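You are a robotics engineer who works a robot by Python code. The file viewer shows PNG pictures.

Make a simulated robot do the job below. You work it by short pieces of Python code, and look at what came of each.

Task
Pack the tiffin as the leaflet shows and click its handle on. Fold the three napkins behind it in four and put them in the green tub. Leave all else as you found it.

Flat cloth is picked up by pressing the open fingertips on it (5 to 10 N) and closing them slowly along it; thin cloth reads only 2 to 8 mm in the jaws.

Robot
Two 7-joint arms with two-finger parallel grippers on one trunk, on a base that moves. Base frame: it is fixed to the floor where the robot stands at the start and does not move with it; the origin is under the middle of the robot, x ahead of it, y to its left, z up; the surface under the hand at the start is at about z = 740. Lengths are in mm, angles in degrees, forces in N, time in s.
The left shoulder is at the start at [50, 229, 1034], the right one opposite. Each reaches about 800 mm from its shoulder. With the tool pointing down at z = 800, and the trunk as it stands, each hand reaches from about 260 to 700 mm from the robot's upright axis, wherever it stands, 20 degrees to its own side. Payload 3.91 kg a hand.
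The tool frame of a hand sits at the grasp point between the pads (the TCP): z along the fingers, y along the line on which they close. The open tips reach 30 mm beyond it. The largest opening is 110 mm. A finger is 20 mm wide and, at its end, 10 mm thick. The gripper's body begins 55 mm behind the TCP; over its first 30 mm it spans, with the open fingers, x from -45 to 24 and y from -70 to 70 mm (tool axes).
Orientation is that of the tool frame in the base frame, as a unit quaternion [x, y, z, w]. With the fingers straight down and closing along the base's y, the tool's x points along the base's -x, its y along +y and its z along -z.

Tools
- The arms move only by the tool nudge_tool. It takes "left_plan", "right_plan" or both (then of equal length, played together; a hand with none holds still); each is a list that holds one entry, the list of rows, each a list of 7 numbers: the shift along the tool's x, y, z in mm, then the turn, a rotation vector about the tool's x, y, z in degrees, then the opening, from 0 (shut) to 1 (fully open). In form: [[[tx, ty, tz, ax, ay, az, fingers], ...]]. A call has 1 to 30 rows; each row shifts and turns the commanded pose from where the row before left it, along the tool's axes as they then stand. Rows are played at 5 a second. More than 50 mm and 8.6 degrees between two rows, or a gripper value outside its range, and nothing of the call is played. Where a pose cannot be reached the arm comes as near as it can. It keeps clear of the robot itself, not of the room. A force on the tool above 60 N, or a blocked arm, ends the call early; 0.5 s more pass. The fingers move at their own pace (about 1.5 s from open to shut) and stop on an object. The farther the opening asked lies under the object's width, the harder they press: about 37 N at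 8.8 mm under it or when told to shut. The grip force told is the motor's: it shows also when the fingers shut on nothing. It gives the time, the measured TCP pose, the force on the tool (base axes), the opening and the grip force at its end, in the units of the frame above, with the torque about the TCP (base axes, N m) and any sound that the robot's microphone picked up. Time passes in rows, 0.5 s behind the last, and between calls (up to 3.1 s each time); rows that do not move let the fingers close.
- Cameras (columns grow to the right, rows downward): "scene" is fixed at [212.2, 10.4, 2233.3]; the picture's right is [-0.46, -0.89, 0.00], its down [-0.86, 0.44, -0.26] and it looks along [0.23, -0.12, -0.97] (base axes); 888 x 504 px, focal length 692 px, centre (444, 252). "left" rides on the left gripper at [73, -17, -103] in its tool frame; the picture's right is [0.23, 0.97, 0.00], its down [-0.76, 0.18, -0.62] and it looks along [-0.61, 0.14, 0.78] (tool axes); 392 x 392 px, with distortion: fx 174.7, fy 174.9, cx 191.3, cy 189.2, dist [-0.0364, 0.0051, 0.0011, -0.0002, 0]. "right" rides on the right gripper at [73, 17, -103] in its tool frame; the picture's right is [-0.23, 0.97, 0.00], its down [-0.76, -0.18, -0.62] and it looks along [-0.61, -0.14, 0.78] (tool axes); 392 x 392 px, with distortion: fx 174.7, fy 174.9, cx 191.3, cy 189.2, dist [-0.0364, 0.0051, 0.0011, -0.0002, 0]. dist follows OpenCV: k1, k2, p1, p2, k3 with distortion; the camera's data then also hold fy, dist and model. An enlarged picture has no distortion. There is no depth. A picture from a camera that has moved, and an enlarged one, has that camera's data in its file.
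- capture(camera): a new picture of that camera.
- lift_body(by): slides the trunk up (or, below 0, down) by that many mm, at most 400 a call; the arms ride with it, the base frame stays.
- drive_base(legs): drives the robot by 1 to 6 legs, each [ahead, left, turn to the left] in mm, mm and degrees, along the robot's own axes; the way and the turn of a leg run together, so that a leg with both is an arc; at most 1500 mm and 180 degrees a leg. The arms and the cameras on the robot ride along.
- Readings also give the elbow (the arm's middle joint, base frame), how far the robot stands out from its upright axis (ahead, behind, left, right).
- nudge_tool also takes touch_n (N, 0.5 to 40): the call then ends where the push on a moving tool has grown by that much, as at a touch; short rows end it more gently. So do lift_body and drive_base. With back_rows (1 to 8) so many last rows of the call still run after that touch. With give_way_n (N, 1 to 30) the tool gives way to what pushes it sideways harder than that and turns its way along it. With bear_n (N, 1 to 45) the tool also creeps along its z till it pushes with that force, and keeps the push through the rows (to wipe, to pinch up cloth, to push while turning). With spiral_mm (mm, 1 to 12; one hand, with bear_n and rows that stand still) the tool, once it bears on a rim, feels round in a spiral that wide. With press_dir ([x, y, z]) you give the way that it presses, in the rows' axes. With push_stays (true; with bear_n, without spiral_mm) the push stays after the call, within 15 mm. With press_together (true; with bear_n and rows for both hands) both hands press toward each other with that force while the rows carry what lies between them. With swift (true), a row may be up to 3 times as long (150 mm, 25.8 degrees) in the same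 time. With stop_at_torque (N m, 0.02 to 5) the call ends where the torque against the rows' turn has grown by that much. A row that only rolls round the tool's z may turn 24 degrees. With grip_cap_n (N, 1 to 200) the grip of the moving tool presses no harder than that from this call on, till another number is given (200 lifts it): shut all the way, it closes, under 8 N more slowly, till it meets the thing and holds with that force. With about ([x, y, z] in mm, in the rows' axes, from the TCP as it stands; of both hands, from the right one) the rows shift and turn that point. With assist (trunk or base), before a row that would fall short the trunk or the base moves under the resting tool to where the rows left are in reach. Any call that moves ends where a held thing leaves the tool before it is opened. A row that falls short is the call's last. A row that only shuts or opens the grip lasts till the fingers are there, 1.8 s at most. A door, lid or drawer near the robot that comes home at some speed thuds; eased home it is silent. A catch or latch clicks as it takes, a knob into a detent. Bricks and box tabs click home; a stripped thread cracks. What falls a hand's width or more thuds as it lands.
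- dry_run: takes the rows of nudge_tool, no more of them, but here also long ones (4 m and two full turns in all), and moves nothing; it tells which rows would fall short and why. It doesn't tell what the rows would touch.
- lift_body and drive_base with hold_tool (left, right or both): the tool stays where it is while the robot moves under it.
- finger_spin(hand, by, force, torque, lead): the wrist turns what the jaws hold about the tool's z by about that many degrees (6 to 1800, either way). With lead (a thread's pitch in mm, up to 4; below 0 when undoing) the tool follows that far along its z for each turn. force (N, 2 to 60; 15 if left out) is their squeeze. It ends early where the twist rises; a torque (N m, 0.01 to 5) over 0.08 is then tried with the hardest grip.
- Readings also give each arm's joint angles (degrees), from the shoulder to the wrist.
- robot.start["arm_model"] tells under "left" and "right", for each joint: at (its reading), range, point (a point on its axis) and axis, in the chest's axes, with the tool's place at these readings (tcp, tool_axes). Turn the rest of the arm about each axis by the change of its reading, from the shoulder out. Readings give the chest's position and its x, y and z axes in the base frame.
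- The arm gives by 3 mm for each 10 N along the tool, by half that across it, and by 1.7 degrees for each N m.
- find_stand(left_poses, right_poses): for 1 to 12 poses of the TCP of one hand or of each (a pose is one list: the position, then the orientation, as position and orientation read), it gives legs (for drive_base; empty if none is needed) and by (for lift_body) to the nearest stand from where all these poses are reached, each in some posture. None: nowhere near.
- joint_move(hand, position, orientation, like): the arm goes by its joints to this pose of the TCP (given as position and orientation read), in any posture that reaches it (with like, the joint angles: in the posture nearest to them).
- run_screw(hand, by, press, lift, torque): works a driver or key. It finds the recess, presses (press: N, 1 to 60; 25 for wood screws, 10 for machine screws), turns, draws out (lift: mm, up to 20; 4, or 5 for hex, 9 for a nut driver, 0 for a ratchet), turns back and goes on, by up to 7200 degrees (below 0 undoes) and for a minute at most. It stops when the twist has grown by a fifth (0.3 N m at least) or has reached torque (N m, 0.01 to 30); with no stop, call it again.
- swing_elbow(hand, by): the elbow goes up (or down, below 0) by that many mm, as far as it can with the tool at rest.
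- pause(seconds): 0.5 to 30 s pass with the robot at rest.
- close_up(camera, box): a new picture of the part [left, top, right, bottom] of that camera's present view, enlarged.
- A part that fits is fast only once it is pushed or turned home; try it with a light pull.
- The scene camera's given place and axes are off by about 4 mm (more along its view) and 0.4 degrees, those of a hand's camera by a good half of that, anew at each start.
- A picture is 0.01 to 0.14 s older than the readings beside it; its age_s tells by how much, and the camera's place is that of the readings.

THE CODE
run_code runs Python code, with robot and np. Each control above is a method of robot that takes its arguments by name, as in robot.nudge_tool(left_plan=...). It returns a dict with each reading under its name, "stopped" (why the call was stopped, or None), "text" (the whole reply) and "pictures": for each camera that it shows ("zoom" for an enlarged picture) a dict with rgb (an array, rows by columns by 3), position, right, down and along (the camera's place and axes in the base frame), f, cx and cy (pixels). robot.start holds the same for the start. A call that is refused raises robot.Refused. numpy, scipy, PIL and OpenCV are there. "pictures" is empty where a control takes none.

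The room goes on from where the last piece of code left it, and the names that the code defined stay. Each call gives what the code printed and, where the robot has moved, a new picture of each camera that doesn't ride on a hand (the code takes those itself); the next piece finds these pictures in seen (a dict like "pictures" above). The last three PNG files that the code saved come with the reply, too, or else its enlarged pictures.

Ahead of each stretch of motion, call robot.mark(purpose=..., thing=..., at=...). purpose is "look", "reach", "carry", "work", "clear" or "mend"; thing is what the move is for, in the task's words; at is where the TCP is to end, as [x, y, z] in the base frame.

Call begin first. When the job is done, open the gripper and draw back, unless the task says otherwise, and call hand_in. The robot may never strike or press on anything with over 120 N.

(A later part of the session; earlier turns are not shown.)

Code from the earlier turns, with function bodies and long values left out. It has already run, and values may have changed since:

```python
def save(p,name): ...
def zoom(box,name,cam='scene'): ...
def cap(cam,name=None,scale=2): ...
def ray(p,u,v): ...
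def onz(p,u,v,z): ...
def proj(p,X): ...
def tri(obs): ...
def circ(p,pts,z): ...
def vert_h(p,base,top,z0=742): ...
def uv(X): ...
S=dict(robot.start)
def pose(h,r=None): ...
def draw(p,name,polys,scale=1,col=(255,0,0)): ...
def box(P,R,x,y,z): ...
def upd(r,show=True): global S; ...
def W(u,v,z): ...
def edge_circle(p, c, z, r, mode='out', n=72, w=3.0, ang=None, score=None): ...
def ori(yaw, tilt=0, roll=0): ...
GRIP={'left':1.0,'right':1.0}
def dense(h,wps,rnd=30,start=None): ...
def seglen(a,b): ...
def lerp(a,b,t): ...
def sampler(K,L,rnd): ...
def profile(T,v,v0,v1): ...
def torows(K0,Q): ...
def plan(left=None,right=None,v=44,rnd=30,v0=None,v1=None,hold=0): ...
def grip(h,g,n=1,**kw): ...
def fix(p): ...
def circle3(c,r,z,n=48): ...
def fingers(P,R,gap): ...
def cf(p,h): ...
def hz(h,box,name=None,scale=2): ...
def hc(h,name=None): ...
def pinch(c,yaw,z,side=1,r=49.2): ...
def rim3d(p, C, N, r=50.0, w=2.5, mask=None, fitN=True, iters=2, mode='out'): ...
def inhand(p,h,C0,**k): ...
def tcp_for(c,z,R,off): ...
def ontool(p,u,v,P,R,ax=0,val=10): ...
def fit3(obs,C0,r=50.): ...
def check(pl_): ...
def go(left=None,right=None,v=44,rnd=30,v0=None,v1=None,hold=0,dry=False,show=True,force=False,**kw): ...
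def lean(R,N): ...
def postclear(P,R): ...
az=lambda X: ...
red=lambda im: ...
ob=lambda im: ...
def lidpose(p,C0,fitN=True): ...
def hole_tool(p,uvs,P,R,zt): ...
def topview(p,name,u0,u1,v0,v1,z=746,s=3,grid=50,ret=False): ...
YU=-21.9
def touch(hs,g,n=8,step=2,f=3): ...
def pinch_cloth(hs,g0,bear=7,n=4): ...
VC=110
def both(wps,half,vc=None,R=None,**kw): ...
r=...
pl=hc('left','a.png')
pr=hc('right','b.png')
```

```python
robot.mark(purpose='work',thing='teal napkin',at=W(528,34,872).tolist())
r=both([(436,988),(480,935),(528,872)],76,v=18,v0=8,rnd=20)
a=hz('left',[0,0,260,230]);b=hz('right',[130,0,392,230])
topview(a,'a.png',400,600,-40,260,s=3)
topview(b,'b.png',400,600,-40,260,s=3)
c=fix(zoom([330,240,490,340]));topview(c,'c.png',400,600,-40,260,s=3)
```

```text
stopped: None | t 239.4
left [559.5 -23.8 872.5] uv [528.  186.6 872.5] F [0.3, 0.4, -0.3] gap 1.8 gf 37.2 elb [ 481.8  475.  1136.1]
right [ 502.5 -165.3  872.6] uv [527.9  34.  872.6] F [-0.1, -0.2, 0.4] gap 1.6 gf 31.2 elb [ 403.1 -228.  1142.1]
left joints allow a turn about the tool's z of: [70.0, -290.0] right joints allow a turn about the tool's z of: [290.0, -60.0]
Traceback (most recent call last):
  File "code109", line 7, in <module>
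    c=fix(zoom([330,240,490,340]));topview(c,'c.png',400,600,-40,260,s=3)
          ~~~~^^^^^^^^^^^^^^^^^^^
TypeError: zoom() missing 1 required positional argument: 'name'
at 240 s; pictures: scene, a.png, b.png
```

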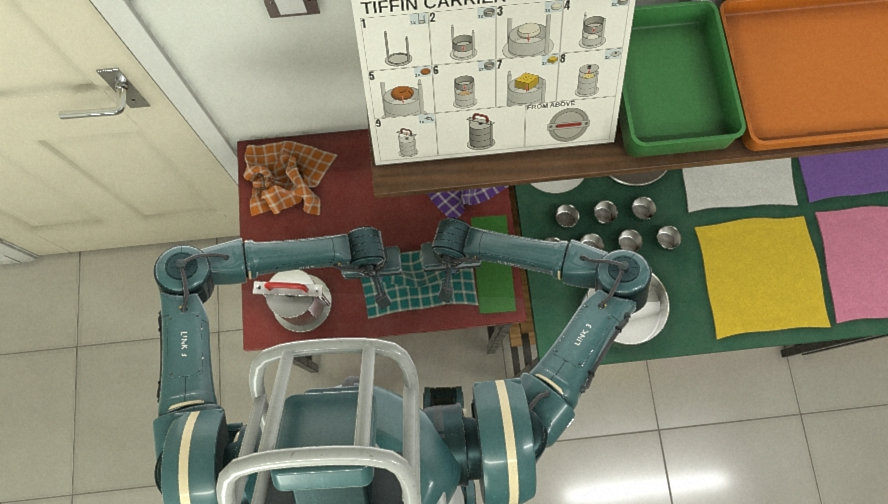

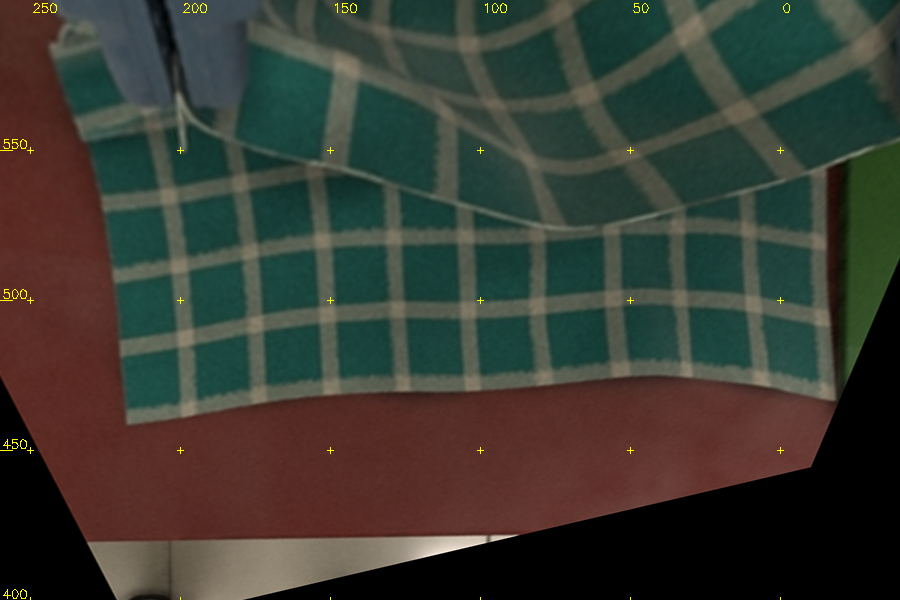

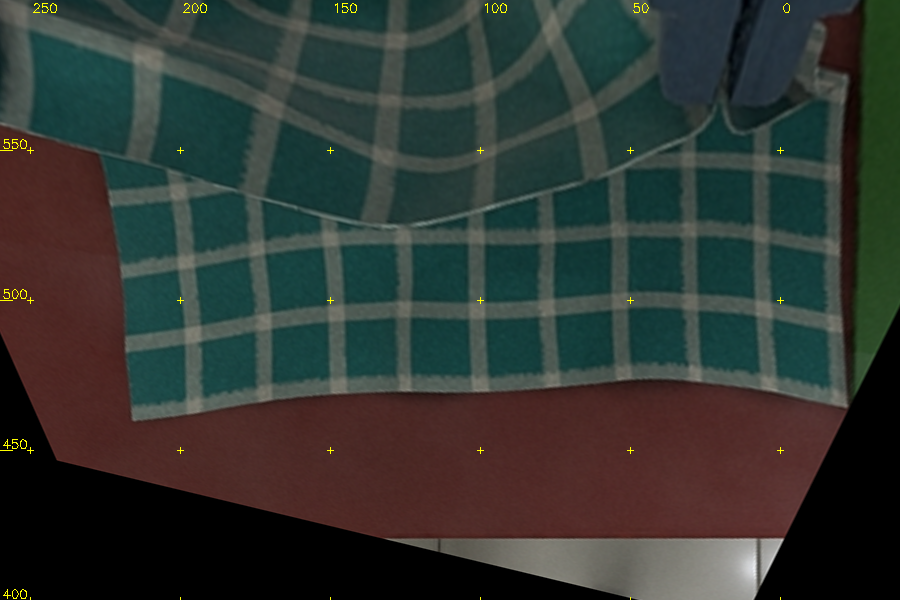

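```python
def zoom(box,name=None,cam='scene'):
    p=robot.close_up(camera=cam,box=box)['pictures']['zoom']
    if name: save(p,name)
    return p
robot.mark(purpose='work',thing='teal napkin',at=W(476,25,784).tolist())
r=both([(508,850,106),(488,820,103),(478,793,101.5)],76.5,v=16,v0=8,v1=5,rnd=15)
a=hz('left',[0,30,280,250]);b=hz('right',[110,30,392,250])
topview(a,'a.png',420,620,-40,260,s=3,z=750)
topview(b,'b.png',420,620,-40,260,s=3,z=750)
draw(a,'c.png',[],2)
```

```text
stopped: None | t 241.4
left [509.2 -12.6 792.9] uv [477.2 178.2 792.9] F [0.1, 0.3, -0.5] gap 1.8 gf 37.0 elb [ 471.2  457.7 1089.9]
right [ 452.3 -155.2  793.2] uv [477.5  24.7 793.2] F [0.0, -0.2, -0.4] gap 1.6 gf 31.0 elb [ 385.6 -235.3 1103.9]
left joints allow a turn about the tool's z of: [80.0, -290.0] right joints allow a turn about the tool's z of: [320.0, -70.0]
at 241 s; pictures: scene, a.png, b.png, c.png
```

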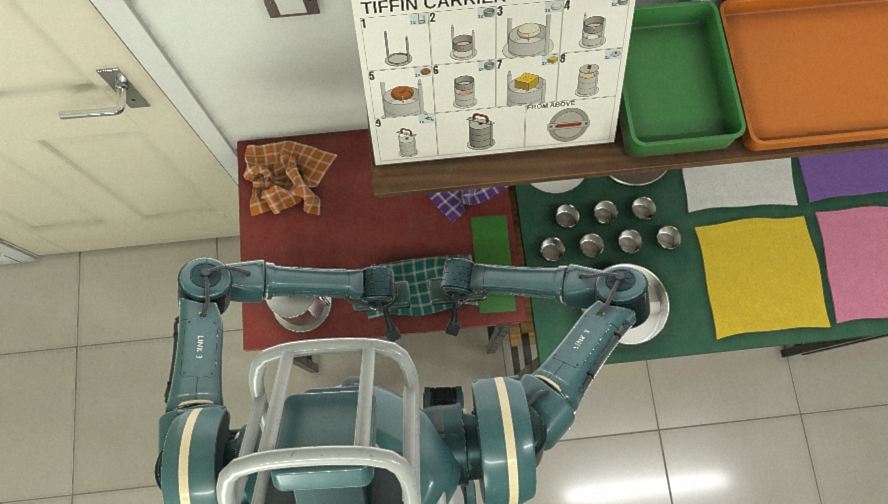

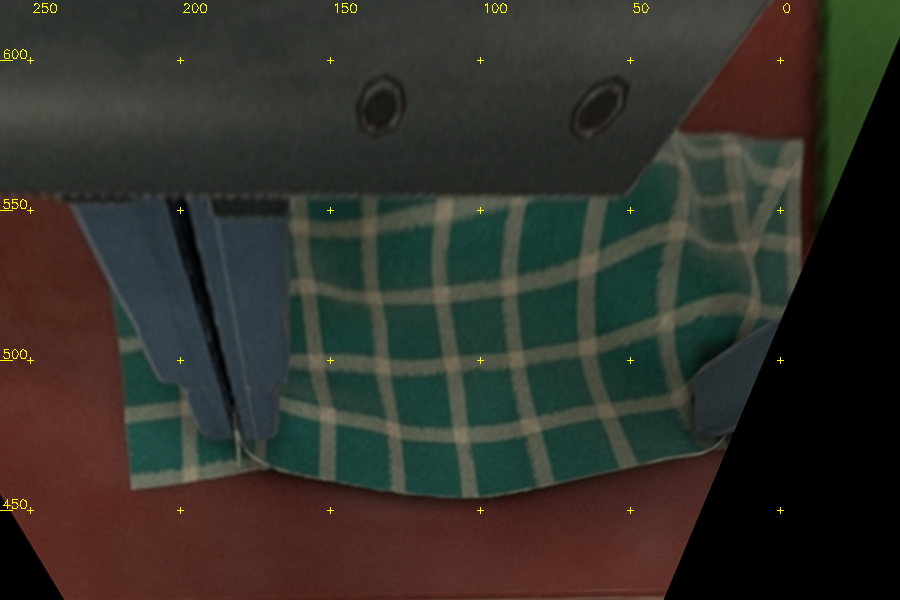

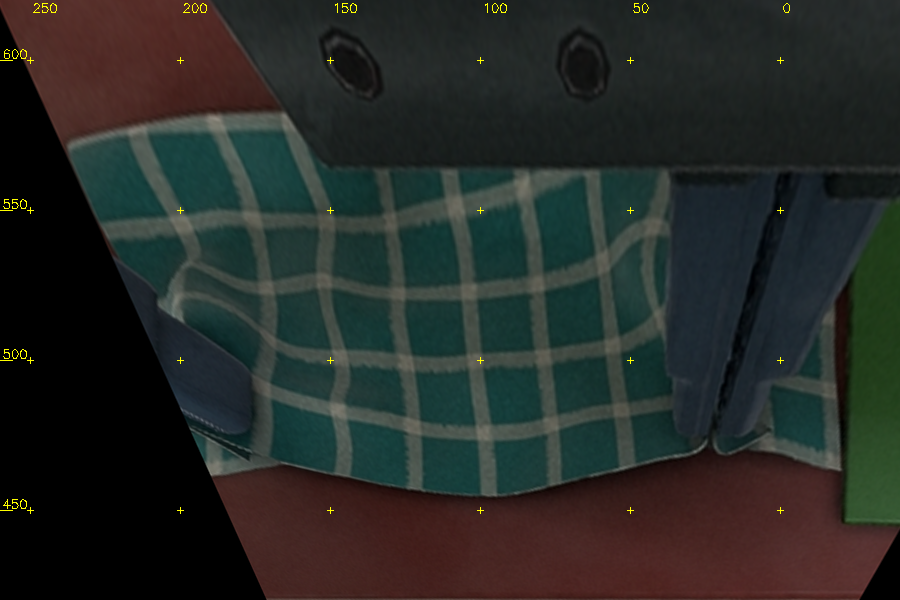

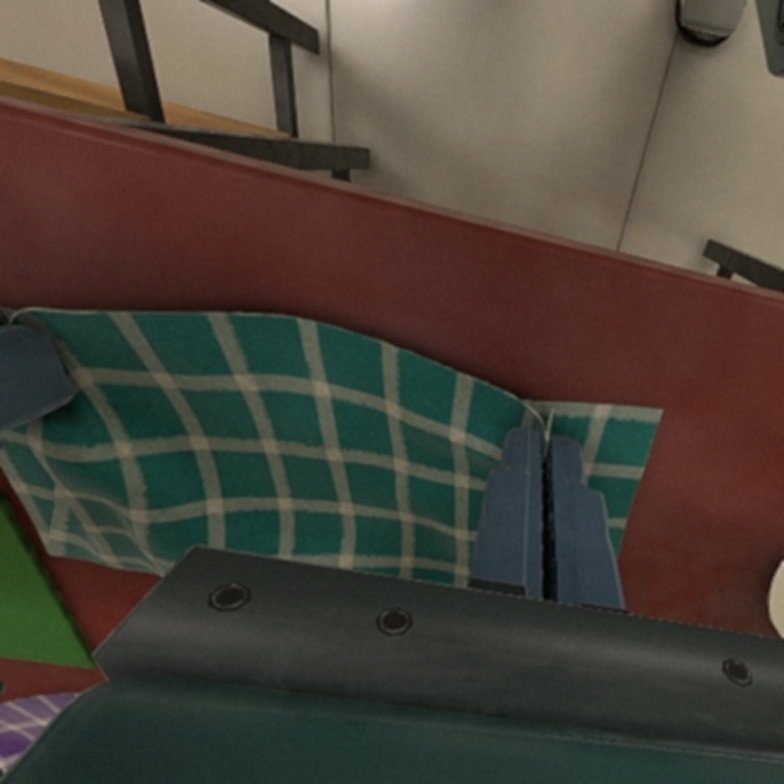

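```python
r=both([(481,785,102)],76.5,v=6,show=False)
robot.mark(purpose='clear',thing='teal napkin',at=W(481,13,850).tolist())
r=go(left=[(W(481,190,786),ori(YU),0.33)],right=[(W(481,14,786),ori(YU),0.33)],v=4,v0=4,v1=4,hold=1,show=False)
r=go(left=[(W(481,195,815),ori(YU)),(W(490,205,850),)],right=[(W(481,9,815),ori(YU)),(W(470,-20,860),)],v=24,v0=10,rnd=12)
a=hz('left',[0,30,280,250]);b=hz('right',[110,30,392,250])
topview(a,'a.png',420,620,-40,260,s=3,z=750)
topview(b,'b.png',420,620,-40,260,s=3,z=750)
c=fix(zoom([330,240,490,340]));topview(c,'c.png',420,620,-40,260,s=3,z=750)
```

```text
stopped: None | t 245.6
left [531.3   7.4 850.2] uv [490.2 205.  850.2] F [0.0, 0.3, -0.7] gap 36.8 gf 0.0 elb [ 476.9  492.3 1125.1]
right [ 428.2 -193.7  860.9] uv [469.5 -20.  860.9] F [0.0, -0.2, -0.5] gap 36.6 gf 0.0 elb [ 346.3 -276.8 1147.2]
left joints allow a turn about the tool's z of: [80.0, -290.0] right joints allow a turn about the tool's z of: [290.0, -60.0]
at 246 s; pictures: scene, a.png, b.png, c.png
```

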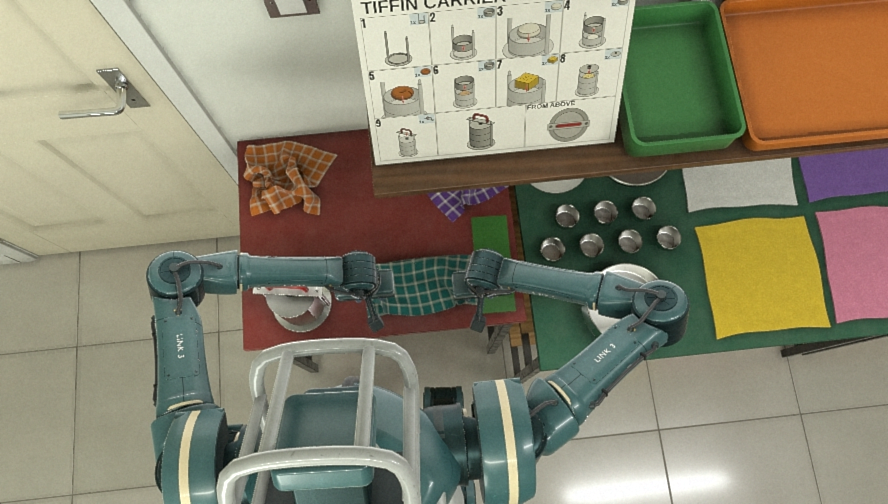

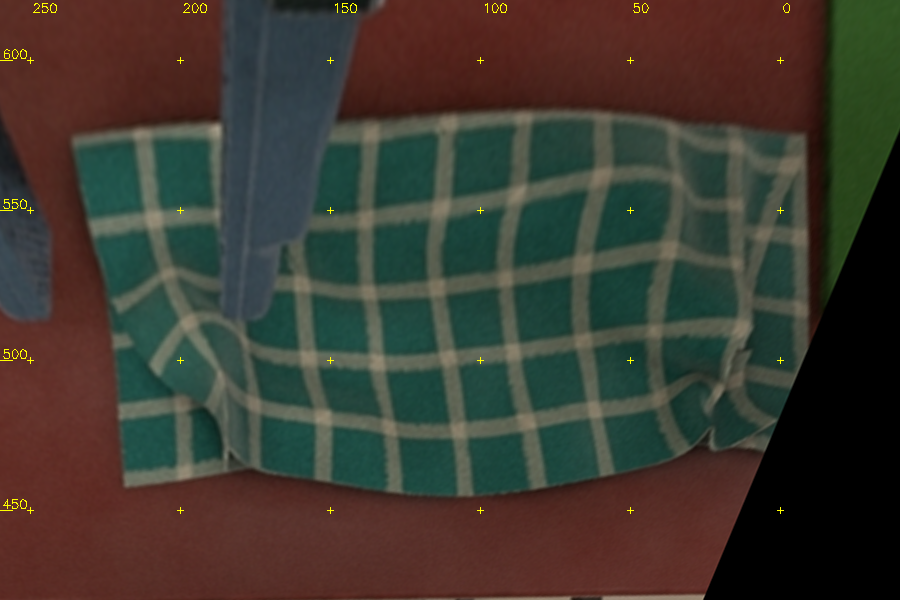

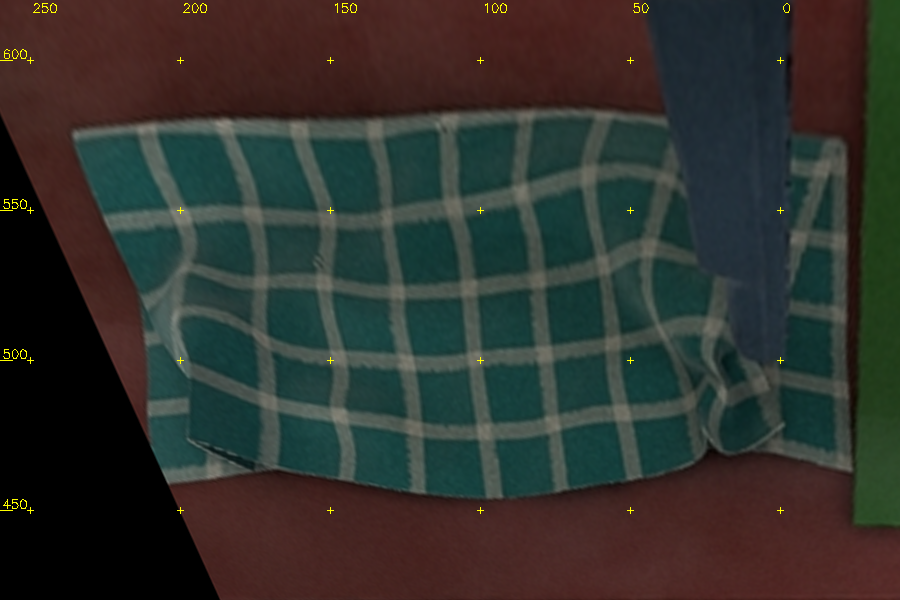

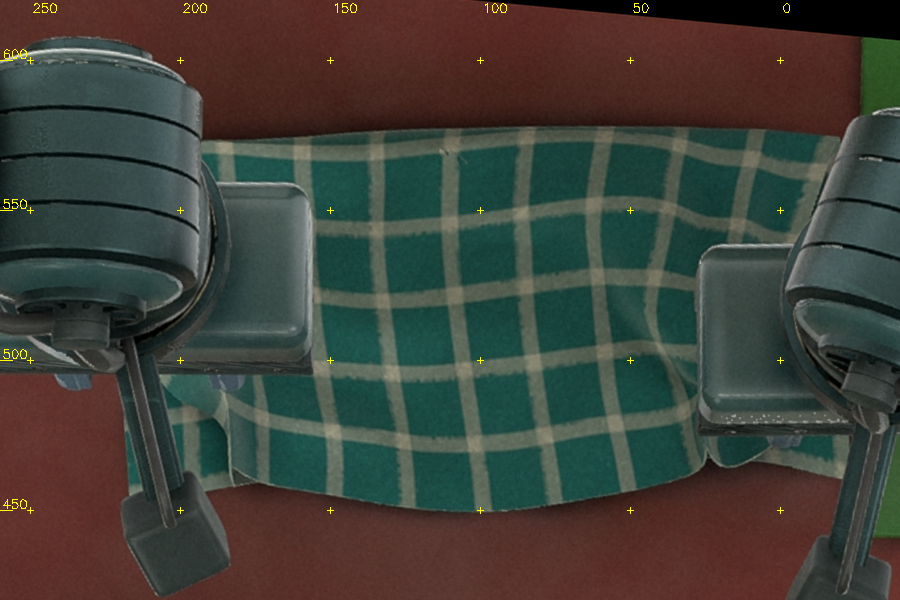

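```python
a=hz('left',[130,85,220,175],'a.png');b=hz('right',[180,85,280,185],'b.png');c=hz('right',[310,50,392,140],'c.png')
```

```text
at 246 s; pictures: a.png, b.png, c.png
```

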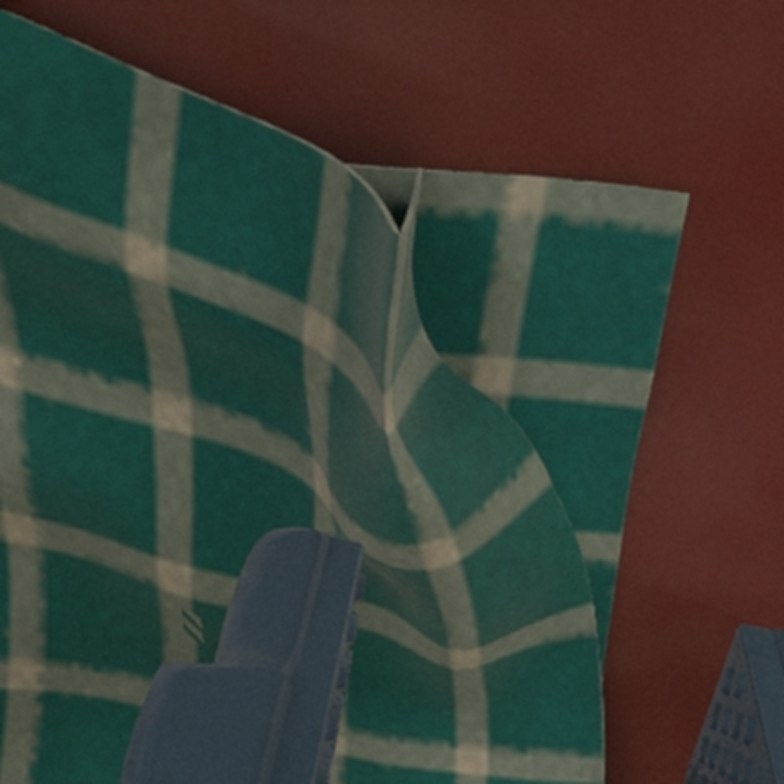

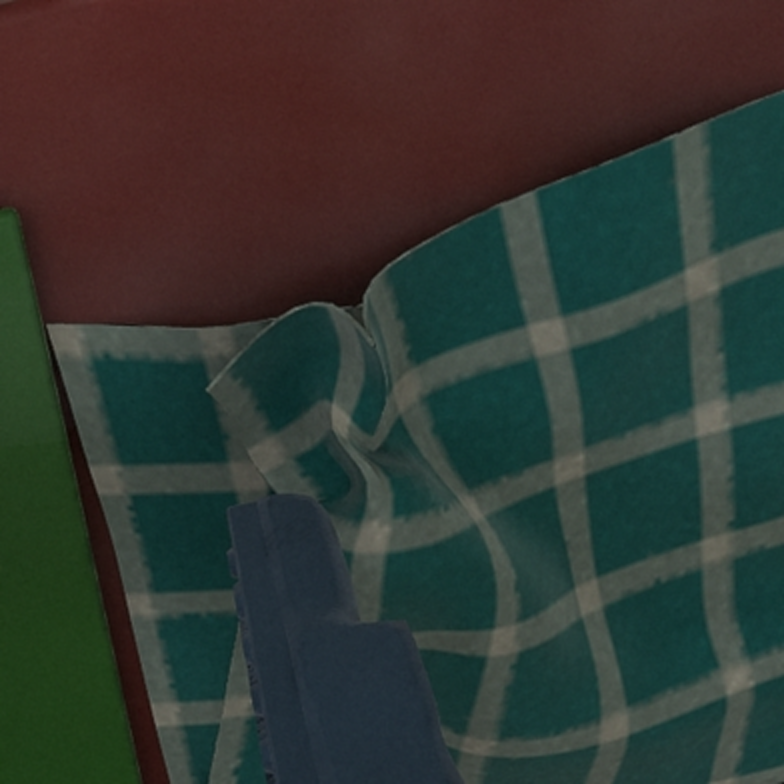

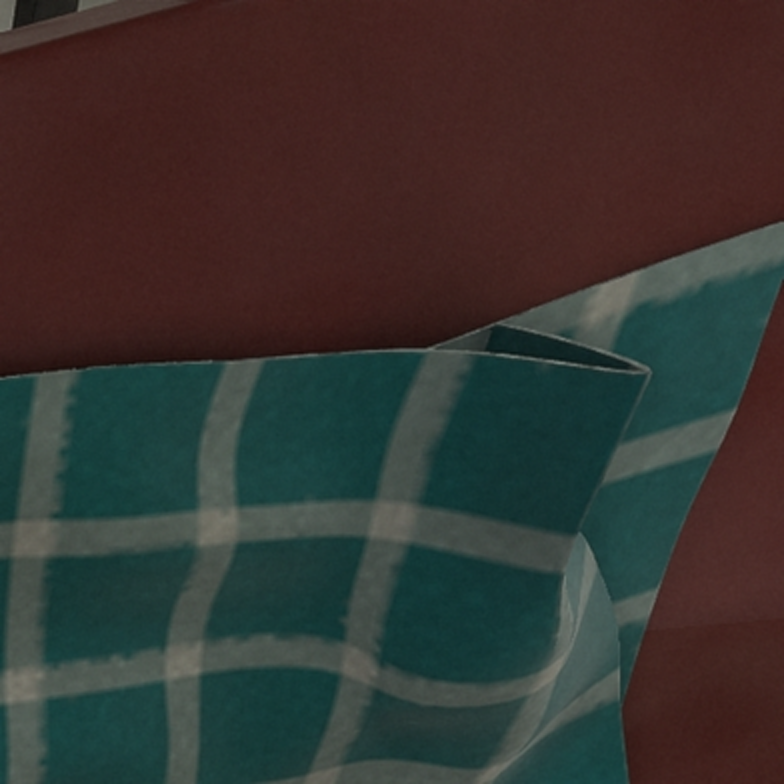

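```python
robot.mark(purpose='work',thing='teal napkin',at=W(480,25,779).tolist())
r=go(left=[(W(497,191,810),ori(YU),0.19),(W(497,190.5,785),)],right=[(W(480,24,812),ori(YU),0.2),(W(480,25,784),)],v=22,v1=5,rnd=12,show=False)
def spread(d):
    # d: hand -> (g0,g1,sign of the outward way along tool y)
    kw={}
    for h,(g0,g1,s) in d.items():
        n=3;rows=[[0,0,0,0,0,0,g0]]+[[0,s*(g1-g0)*55/n,0,0,0,0,g0+(g1-g0)*(i+1)/n] for i in range(n)]
        kw[h+'_plan']=[rows];GRIP[h]=g1
    return kw
r=upd(robot.nudge_tool(left_plan=[[[0,0,1.5,0,0,0,0.19]]*6],right_plan=[[[0,0,1.5,0,0,0,0.2]]*6],touch_n=2))
a=hz('left',[110,90,270,230],'a.png');b=hz('right',[110,90,270,230],'b.png')
```

```text
stopped: stopped in row 6 (right hand): the force on the tool changed by as much as was asked; the commanded pose now lies on the row's line, as far along as the tool got | t 249.8
left [532.4  -9.6 777. ] uv [497.6 189.6 777. ] F [0.3, 0.3, -0.2] gap 20.7 gf 0.0 elb [ 469.3  465.7 1083.9]
right [ 454.6 -156.2  776.2] uv [480.1  24.6 776.2] F [-0.3, 0.4, 0.9] gap 19.6 gf 0.1 elb [ 387.7 -229.9 1097. ]
left joints allow a turn about the tool's z of: [80.0, -300.0] right joints allow a turn about the tool's z of: [320.0, -70.0] stopped in row 6 (right hand): the force on the tool changed by as much as was asked; the commanded pose now lies on the row's line, as far along as the tool got
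at 250 s; pictures: scene, a.png, b.png
```

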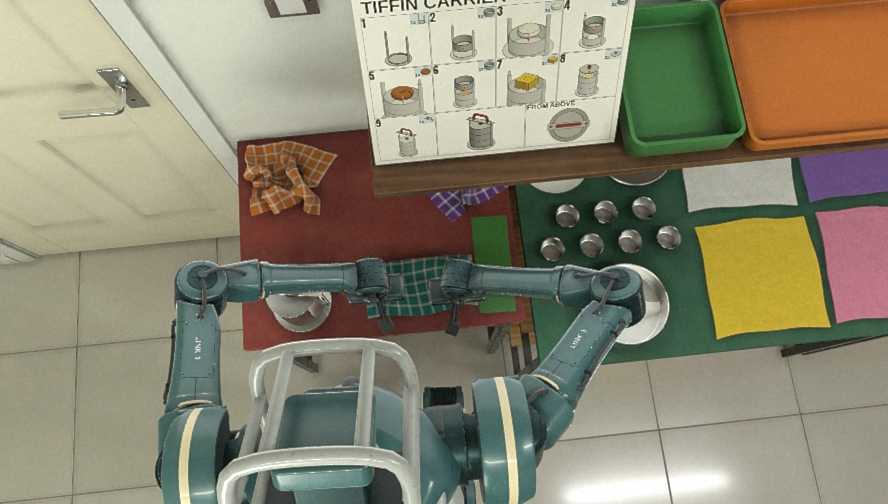

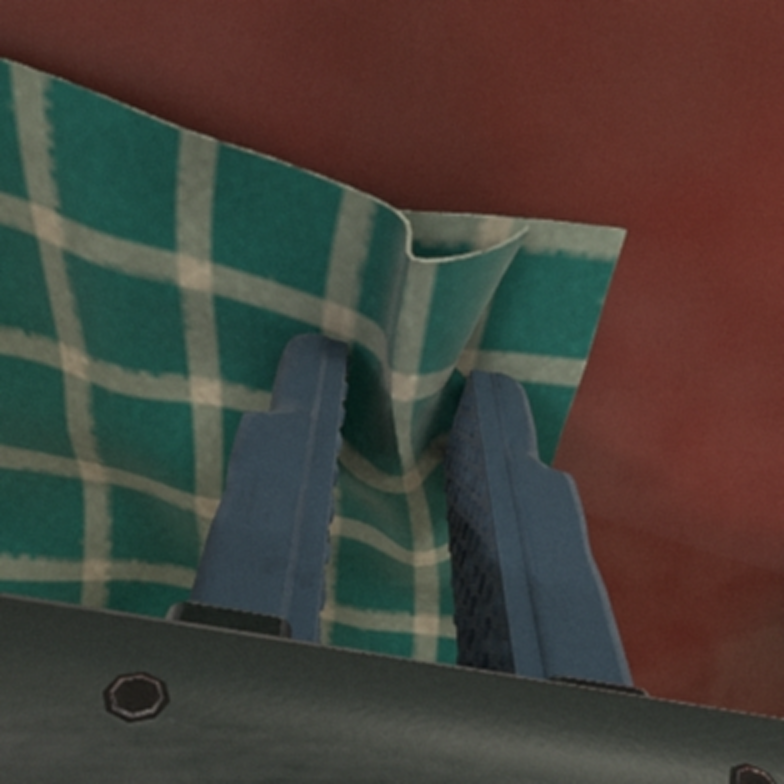

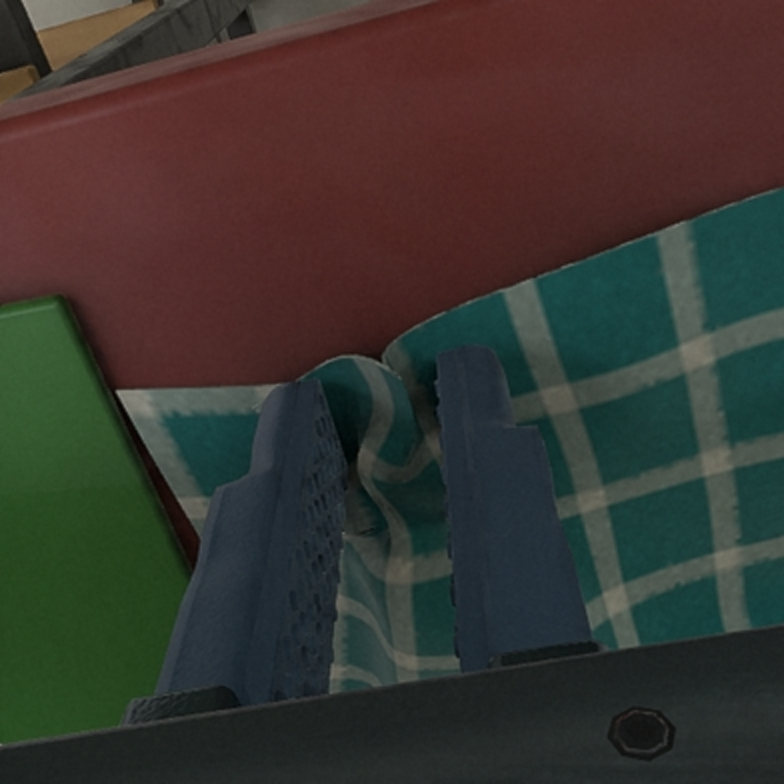

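```python
r=upd(robot.nudge_tool(**spread({'left':(0.19,0.38,1),'right':(0.18,0.39,-1)}),bear_n=3))
a=hz('left',[110,90,270,230],'a.png');b=hz('right',[110,90,270,230],'b.png')
```

```text
stopped: None | t 251.1
left [536.2  -0.3 775.1] uv [497.6 199.7 775.1] F [-0.7, -1.5, 4.1] gap 41.9 gf 0.1 elb [ 468.8  475.  1083.9]
right [ 450.6 -166.5  775.7] uv [480.2  13.6 775.7] F [0.6, 1.1, 2.3] gap 43.2 gf 0.1 elb [ 380.9 -237.1 1099.9]
left joints allow a turn about the tool's z of: [80.0, -300.0] right joints allow a turn about the tool's z of: [330.0, -80.0]
at 251 s; pictures: scene, a.png, b.png
```

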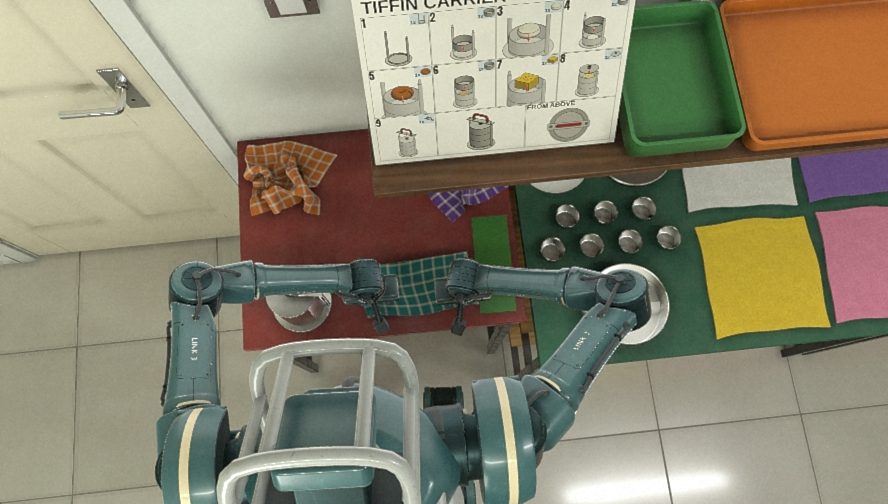

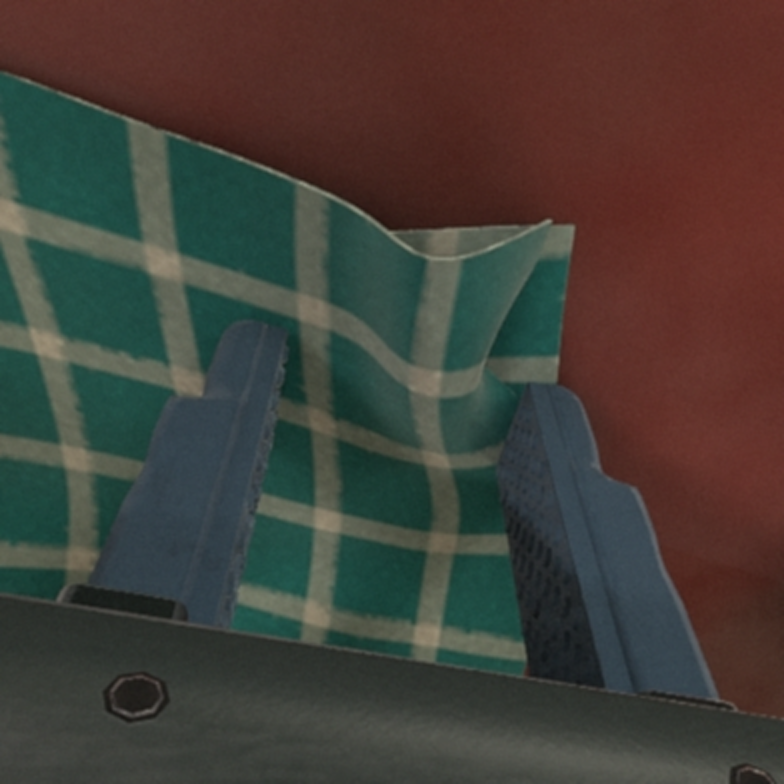

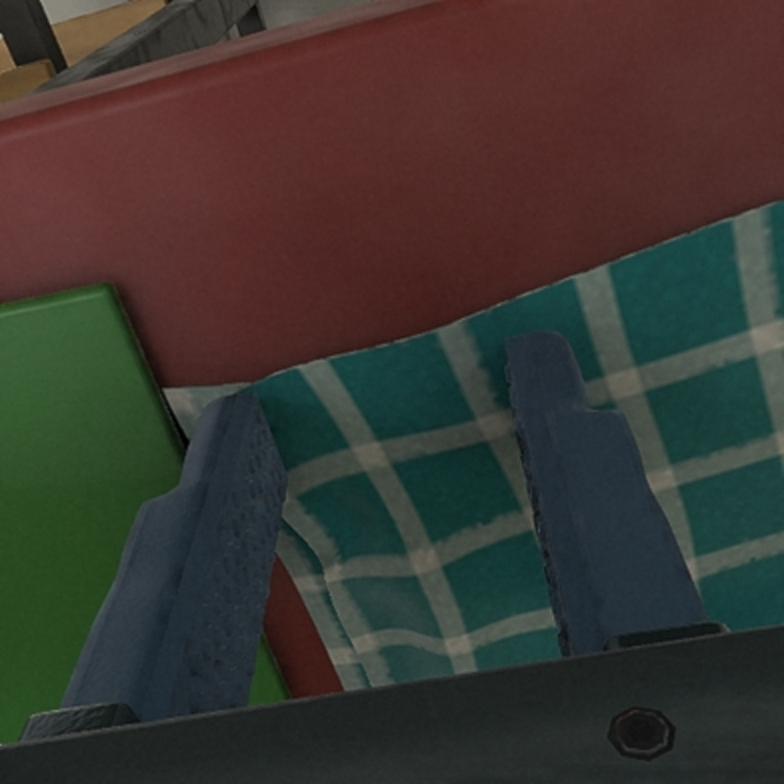

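```python
robot.mark(purpose='reach',thing='teal napkin',at=W(522,18,776).tolist())
r=go(left=[(W(498,200,830),ori(YU),0.36),(W(500,225,950),),(W(500,270,990),)],right=[(W(482,14,800),ori(YU),0.36),(W(505,16,812),),(W(521,18,812),None,0.32)],v=36,v0=14,rnd=20)
a=hz('left',[0,40,220,240]);b=hz('right',[110,30,392,250])
topview(a,'a.png',420,620,-40,260,s=3,z=748)
topview(b,'b.png',420,620,-40,260,s=3,z=748)
```

```text
stopped: None | t 253.3
left [564.6  63.4 988.4] uv [500.2 269.4 988.4] F [0.3, 0.0, -0.7] gap 38.9 gf 0.0 elb [ 460.8  566.9 1200.9]
right [ 490.1 -177.9  811. ] uv [521.1  17.7 811. ] F [-0.2, 0.2, -0.2] gap 35.9 gf 0.1 elb [ 395.  -229.2 1116.1]
left joints allow a turn about the tool's z of: [70.0, -260.0] right joints allow a turn about the tool's z of: [330.0, -60.0]
at 253 s; pictures: scene, a.png, b.png
```

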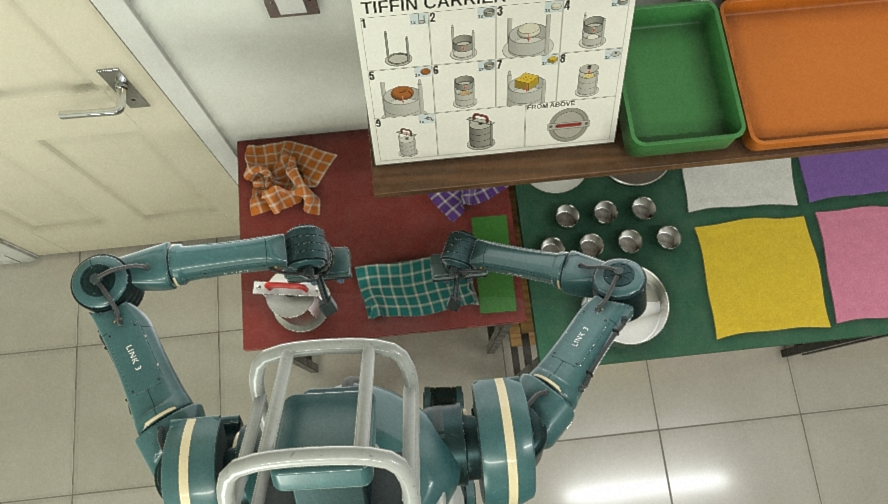

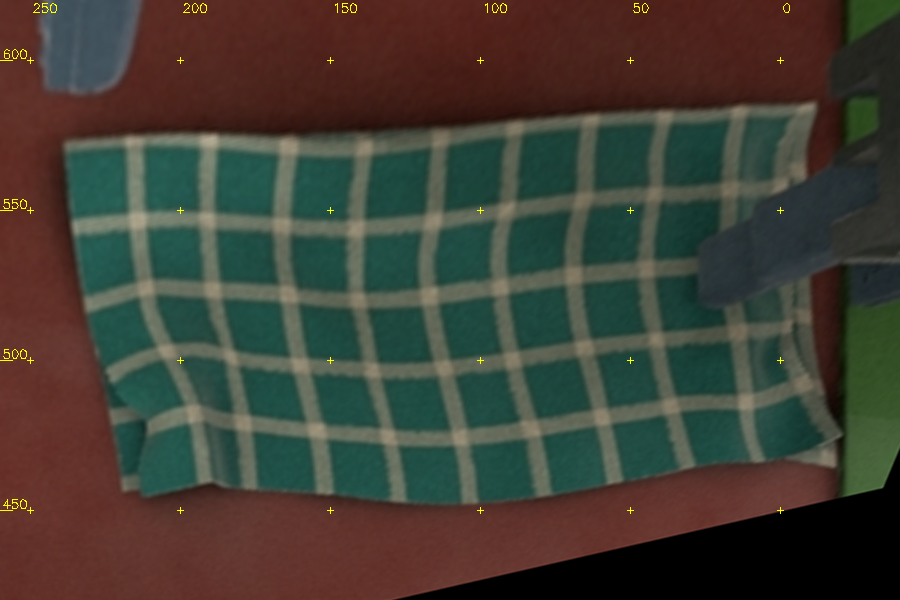

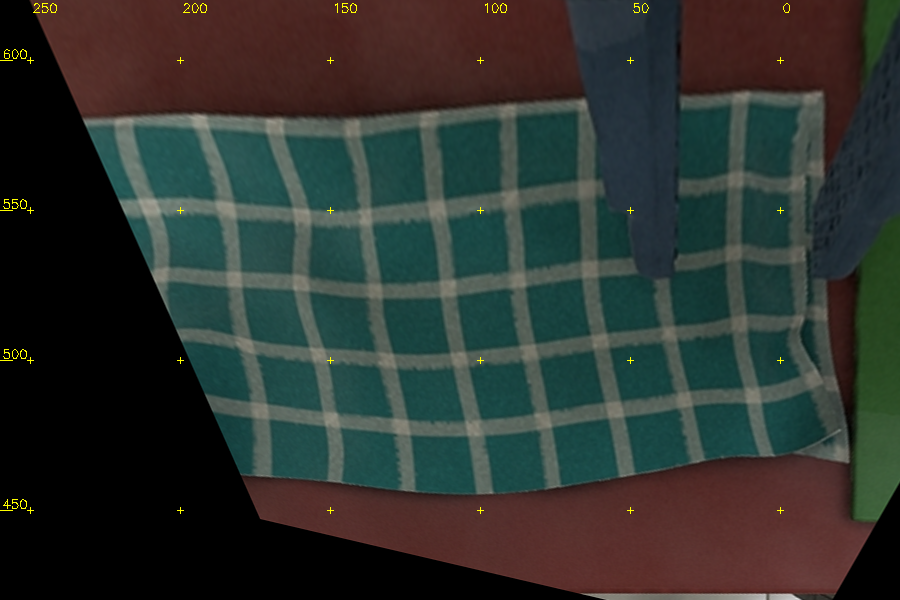

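```python
print(pose('left'),pose('right'))
print({k:(v if k not in('pictures','text') else '...') for k,v in S.items()})
p=robot.capture(camera='scene')['pictures']['scene']
from PIL import Image
Image.fromarray(p['rgb']).resize((1776,1008),Image.LANCZOS).save('scene.png')
hc('left','l.png'); hc('right','r.png')
import inspect
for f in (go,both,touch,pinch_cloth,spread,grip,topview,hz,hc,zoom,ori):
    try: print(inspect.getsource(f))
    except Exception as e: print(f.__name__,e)
```

```text
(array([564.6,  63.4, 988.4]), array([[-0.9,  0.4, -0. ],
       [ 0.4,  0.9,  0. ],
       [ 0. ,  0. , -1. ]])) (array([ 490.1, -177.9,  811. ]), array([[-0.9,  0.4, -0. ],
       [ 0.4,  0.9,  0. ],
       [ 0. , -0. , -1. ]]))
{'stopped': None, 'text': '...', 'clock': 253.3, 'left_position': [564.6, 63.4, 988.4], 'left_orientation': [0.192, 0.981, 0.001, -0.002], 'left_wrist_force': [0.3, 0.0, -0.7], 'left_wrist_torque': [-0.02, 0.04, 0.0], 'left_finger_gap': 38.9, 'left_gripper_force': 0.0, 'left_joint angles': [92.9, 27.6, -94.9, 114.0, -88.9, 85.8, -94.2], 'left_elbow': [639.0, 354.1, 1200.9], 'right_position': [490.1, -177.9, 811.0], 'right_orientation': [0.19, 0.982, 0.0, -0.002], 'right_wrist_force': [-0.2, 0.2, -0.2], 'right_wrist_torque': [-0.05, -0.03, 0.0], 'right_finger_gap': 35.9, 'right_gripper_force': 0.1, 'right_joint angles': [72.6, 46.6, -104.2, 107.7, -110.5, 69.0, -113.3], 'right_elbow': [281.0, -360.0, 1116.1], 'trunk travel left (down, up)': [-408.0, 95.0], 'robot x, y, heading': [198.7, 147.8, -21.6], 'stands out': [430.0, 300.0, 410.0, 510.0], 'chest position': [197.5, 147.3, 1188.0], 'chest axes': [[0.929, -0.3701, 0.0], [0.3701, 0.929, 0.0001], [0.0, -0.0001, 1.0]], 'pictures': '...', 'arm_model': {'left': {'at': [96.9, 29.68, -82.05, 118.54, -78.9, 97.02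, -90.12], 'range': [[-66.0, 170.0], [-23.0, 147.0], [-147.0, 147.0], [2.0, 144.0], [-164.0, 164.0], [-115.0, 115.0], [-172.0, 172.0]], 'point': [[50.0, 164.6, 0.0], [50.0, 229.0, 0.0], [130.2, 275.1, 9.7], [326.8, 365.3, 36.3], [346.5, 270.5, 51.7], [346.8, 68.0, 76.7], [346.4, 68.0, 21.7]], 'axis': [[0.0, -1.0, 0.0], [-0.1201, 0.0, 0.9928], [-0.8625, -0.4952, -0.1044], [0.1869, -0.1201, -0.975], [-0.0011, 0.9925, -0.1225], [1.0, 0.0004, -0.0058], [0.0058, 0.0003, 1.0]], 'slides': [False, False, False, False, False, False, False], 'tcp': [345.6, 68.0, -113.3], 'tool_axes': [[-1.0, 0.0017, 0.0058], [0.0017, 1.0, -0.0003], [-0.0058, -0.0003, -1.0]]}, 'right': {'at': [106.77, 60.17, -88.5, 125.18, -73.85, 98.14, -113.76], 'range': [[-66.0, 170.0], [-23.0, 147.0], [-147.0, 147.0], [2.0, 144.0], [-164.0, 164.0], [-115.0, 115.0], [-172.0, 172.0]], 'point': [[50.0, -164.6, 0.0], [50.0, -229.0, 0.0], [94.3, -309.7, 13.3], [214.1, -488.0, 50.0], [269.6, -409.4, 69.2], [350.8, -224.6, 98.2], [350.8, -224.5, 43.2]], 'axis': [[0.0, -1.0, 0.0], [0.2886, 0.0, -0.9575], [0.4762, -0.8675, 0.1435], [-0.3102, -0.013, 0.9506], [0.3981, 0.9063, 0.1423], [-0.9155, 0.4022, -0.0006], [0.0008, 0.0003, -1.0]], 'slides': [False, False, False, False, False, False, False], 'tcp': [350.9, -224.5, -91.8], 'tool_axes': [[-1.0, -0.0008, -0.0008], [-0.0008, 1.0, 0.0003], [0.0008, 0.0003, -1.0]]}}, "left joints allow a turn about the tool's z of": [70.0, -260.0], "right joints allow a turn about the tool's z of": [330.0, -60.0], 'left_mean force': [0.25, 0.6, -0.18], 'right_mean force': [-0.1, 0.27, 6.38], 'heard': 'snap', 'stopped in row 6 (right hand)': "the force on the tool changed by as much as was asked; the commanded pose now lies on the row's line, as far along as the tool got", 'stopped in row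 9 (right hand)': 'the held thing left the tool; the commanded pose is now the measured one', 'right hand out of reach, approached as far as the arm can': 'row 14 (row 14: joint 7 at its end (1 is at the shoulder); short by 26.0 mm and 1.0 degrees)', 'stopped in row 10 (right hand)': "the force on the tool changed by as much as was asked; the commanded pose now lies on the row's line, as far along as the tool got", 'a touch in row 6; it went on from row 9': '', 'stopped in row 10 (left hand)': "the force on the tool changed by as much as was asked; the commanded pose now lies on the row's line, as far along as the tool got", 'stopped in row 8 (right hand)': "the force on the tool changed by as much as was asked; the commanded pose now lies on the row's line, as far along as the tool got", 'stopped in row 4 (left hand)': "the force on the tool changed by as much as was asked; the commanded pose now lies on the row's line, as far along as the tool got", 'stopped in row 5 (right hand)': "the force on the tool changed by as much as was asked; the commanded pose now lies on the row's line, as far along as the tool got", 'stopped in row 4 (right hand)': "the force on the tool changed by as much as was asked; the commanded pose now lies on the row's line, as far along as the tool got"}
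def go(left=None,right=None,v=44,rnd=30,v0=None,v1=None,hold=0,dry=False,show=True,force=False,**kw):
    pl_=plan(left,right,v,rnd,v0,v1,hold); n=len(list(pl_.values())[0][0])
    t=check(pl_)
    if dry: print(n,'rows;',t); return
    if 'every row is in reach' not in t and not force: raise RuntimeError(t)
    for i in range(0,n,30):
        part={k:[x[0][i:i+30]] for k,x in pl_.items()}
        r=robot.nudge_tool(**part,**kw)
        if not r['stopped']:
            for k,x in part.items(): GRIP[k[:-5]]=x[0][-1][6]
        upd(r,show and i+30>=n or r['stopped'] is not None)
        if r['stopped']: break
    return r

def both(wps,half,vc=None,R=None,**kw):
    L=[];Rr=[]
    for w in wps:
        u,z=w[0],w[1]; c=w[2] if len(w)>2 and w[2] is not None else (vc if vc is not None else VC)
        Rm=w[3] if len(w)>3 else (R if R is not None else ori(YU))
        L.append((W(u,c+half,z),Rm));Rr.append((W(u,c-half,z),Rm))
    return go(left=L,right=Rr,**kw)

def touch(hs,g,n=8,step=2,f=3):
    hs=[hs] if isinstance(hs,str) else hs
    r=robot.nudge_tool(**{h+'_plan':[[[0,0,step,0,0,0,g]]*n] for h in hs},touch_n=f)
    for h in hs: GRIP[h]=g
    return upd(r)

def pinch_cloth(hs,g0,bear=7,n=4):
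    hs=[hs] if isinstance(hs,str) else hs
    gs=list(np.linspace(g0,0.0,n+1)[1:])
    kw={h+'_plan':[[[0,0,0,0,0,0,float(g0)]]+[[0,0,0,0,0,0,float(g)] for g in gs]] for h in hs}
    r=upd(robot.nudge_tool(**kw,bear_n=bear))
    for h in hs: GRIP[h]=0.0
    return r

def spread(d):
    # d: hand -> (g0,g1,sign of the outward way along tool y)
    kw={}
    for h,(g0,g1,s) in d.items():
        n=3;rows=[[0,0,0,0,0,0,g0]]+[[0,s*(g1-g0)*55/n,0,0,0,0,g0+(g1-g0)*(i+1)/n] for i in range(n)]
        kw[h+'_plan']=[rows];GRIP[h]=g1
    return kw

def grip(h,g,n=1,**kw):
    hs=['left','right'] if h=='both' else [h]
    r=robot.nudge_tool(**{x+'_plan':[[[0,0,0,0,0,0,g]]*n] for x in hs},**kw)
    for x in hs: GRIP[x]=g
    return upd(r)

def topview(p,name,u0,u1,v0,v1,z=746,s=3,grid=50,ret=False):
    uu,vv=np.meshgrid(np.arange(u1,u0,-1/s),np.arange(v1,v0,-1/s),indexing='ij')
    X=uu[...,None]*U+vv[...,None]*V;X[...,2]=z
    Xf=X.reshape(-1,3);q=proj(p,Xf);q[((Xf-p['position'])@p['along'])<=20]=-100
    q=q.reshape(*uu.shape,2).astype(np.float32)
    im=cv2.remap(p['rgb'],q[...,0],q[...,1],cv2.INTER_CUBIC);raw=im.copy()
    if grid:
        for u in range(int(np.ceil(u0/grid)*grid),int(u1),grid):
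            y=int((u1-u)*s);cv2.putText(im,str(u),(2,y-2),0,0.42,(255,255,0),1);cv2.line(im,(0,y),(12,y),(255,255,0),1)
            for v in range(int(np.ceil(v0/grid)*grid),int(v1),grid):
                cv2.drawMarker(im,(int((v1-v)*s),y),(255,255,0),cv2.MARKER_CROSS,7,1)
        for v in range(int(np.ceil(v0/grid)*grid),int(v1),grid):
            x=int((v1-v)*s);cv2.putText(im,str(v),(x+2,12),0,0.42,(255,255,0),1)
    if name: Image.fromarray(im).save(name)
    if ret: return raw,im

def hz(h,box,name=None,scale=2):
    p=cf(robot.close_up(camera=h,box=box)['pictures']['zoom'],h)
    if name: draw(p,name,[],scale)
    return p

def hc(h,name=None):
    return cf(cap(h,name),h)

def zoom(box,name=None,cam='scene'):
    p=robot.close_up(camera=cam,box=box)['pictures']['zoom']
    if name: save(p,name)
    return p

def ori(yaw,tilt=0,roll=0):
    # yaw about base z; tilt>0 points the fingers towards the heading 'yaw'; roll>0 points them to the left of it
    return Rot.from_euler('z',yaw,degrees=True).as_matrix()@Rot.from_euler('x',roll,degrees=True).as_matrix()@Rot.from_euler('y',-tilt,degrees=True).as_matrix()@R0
at 253 s; pictures: scene.png, l.png, r.png
```

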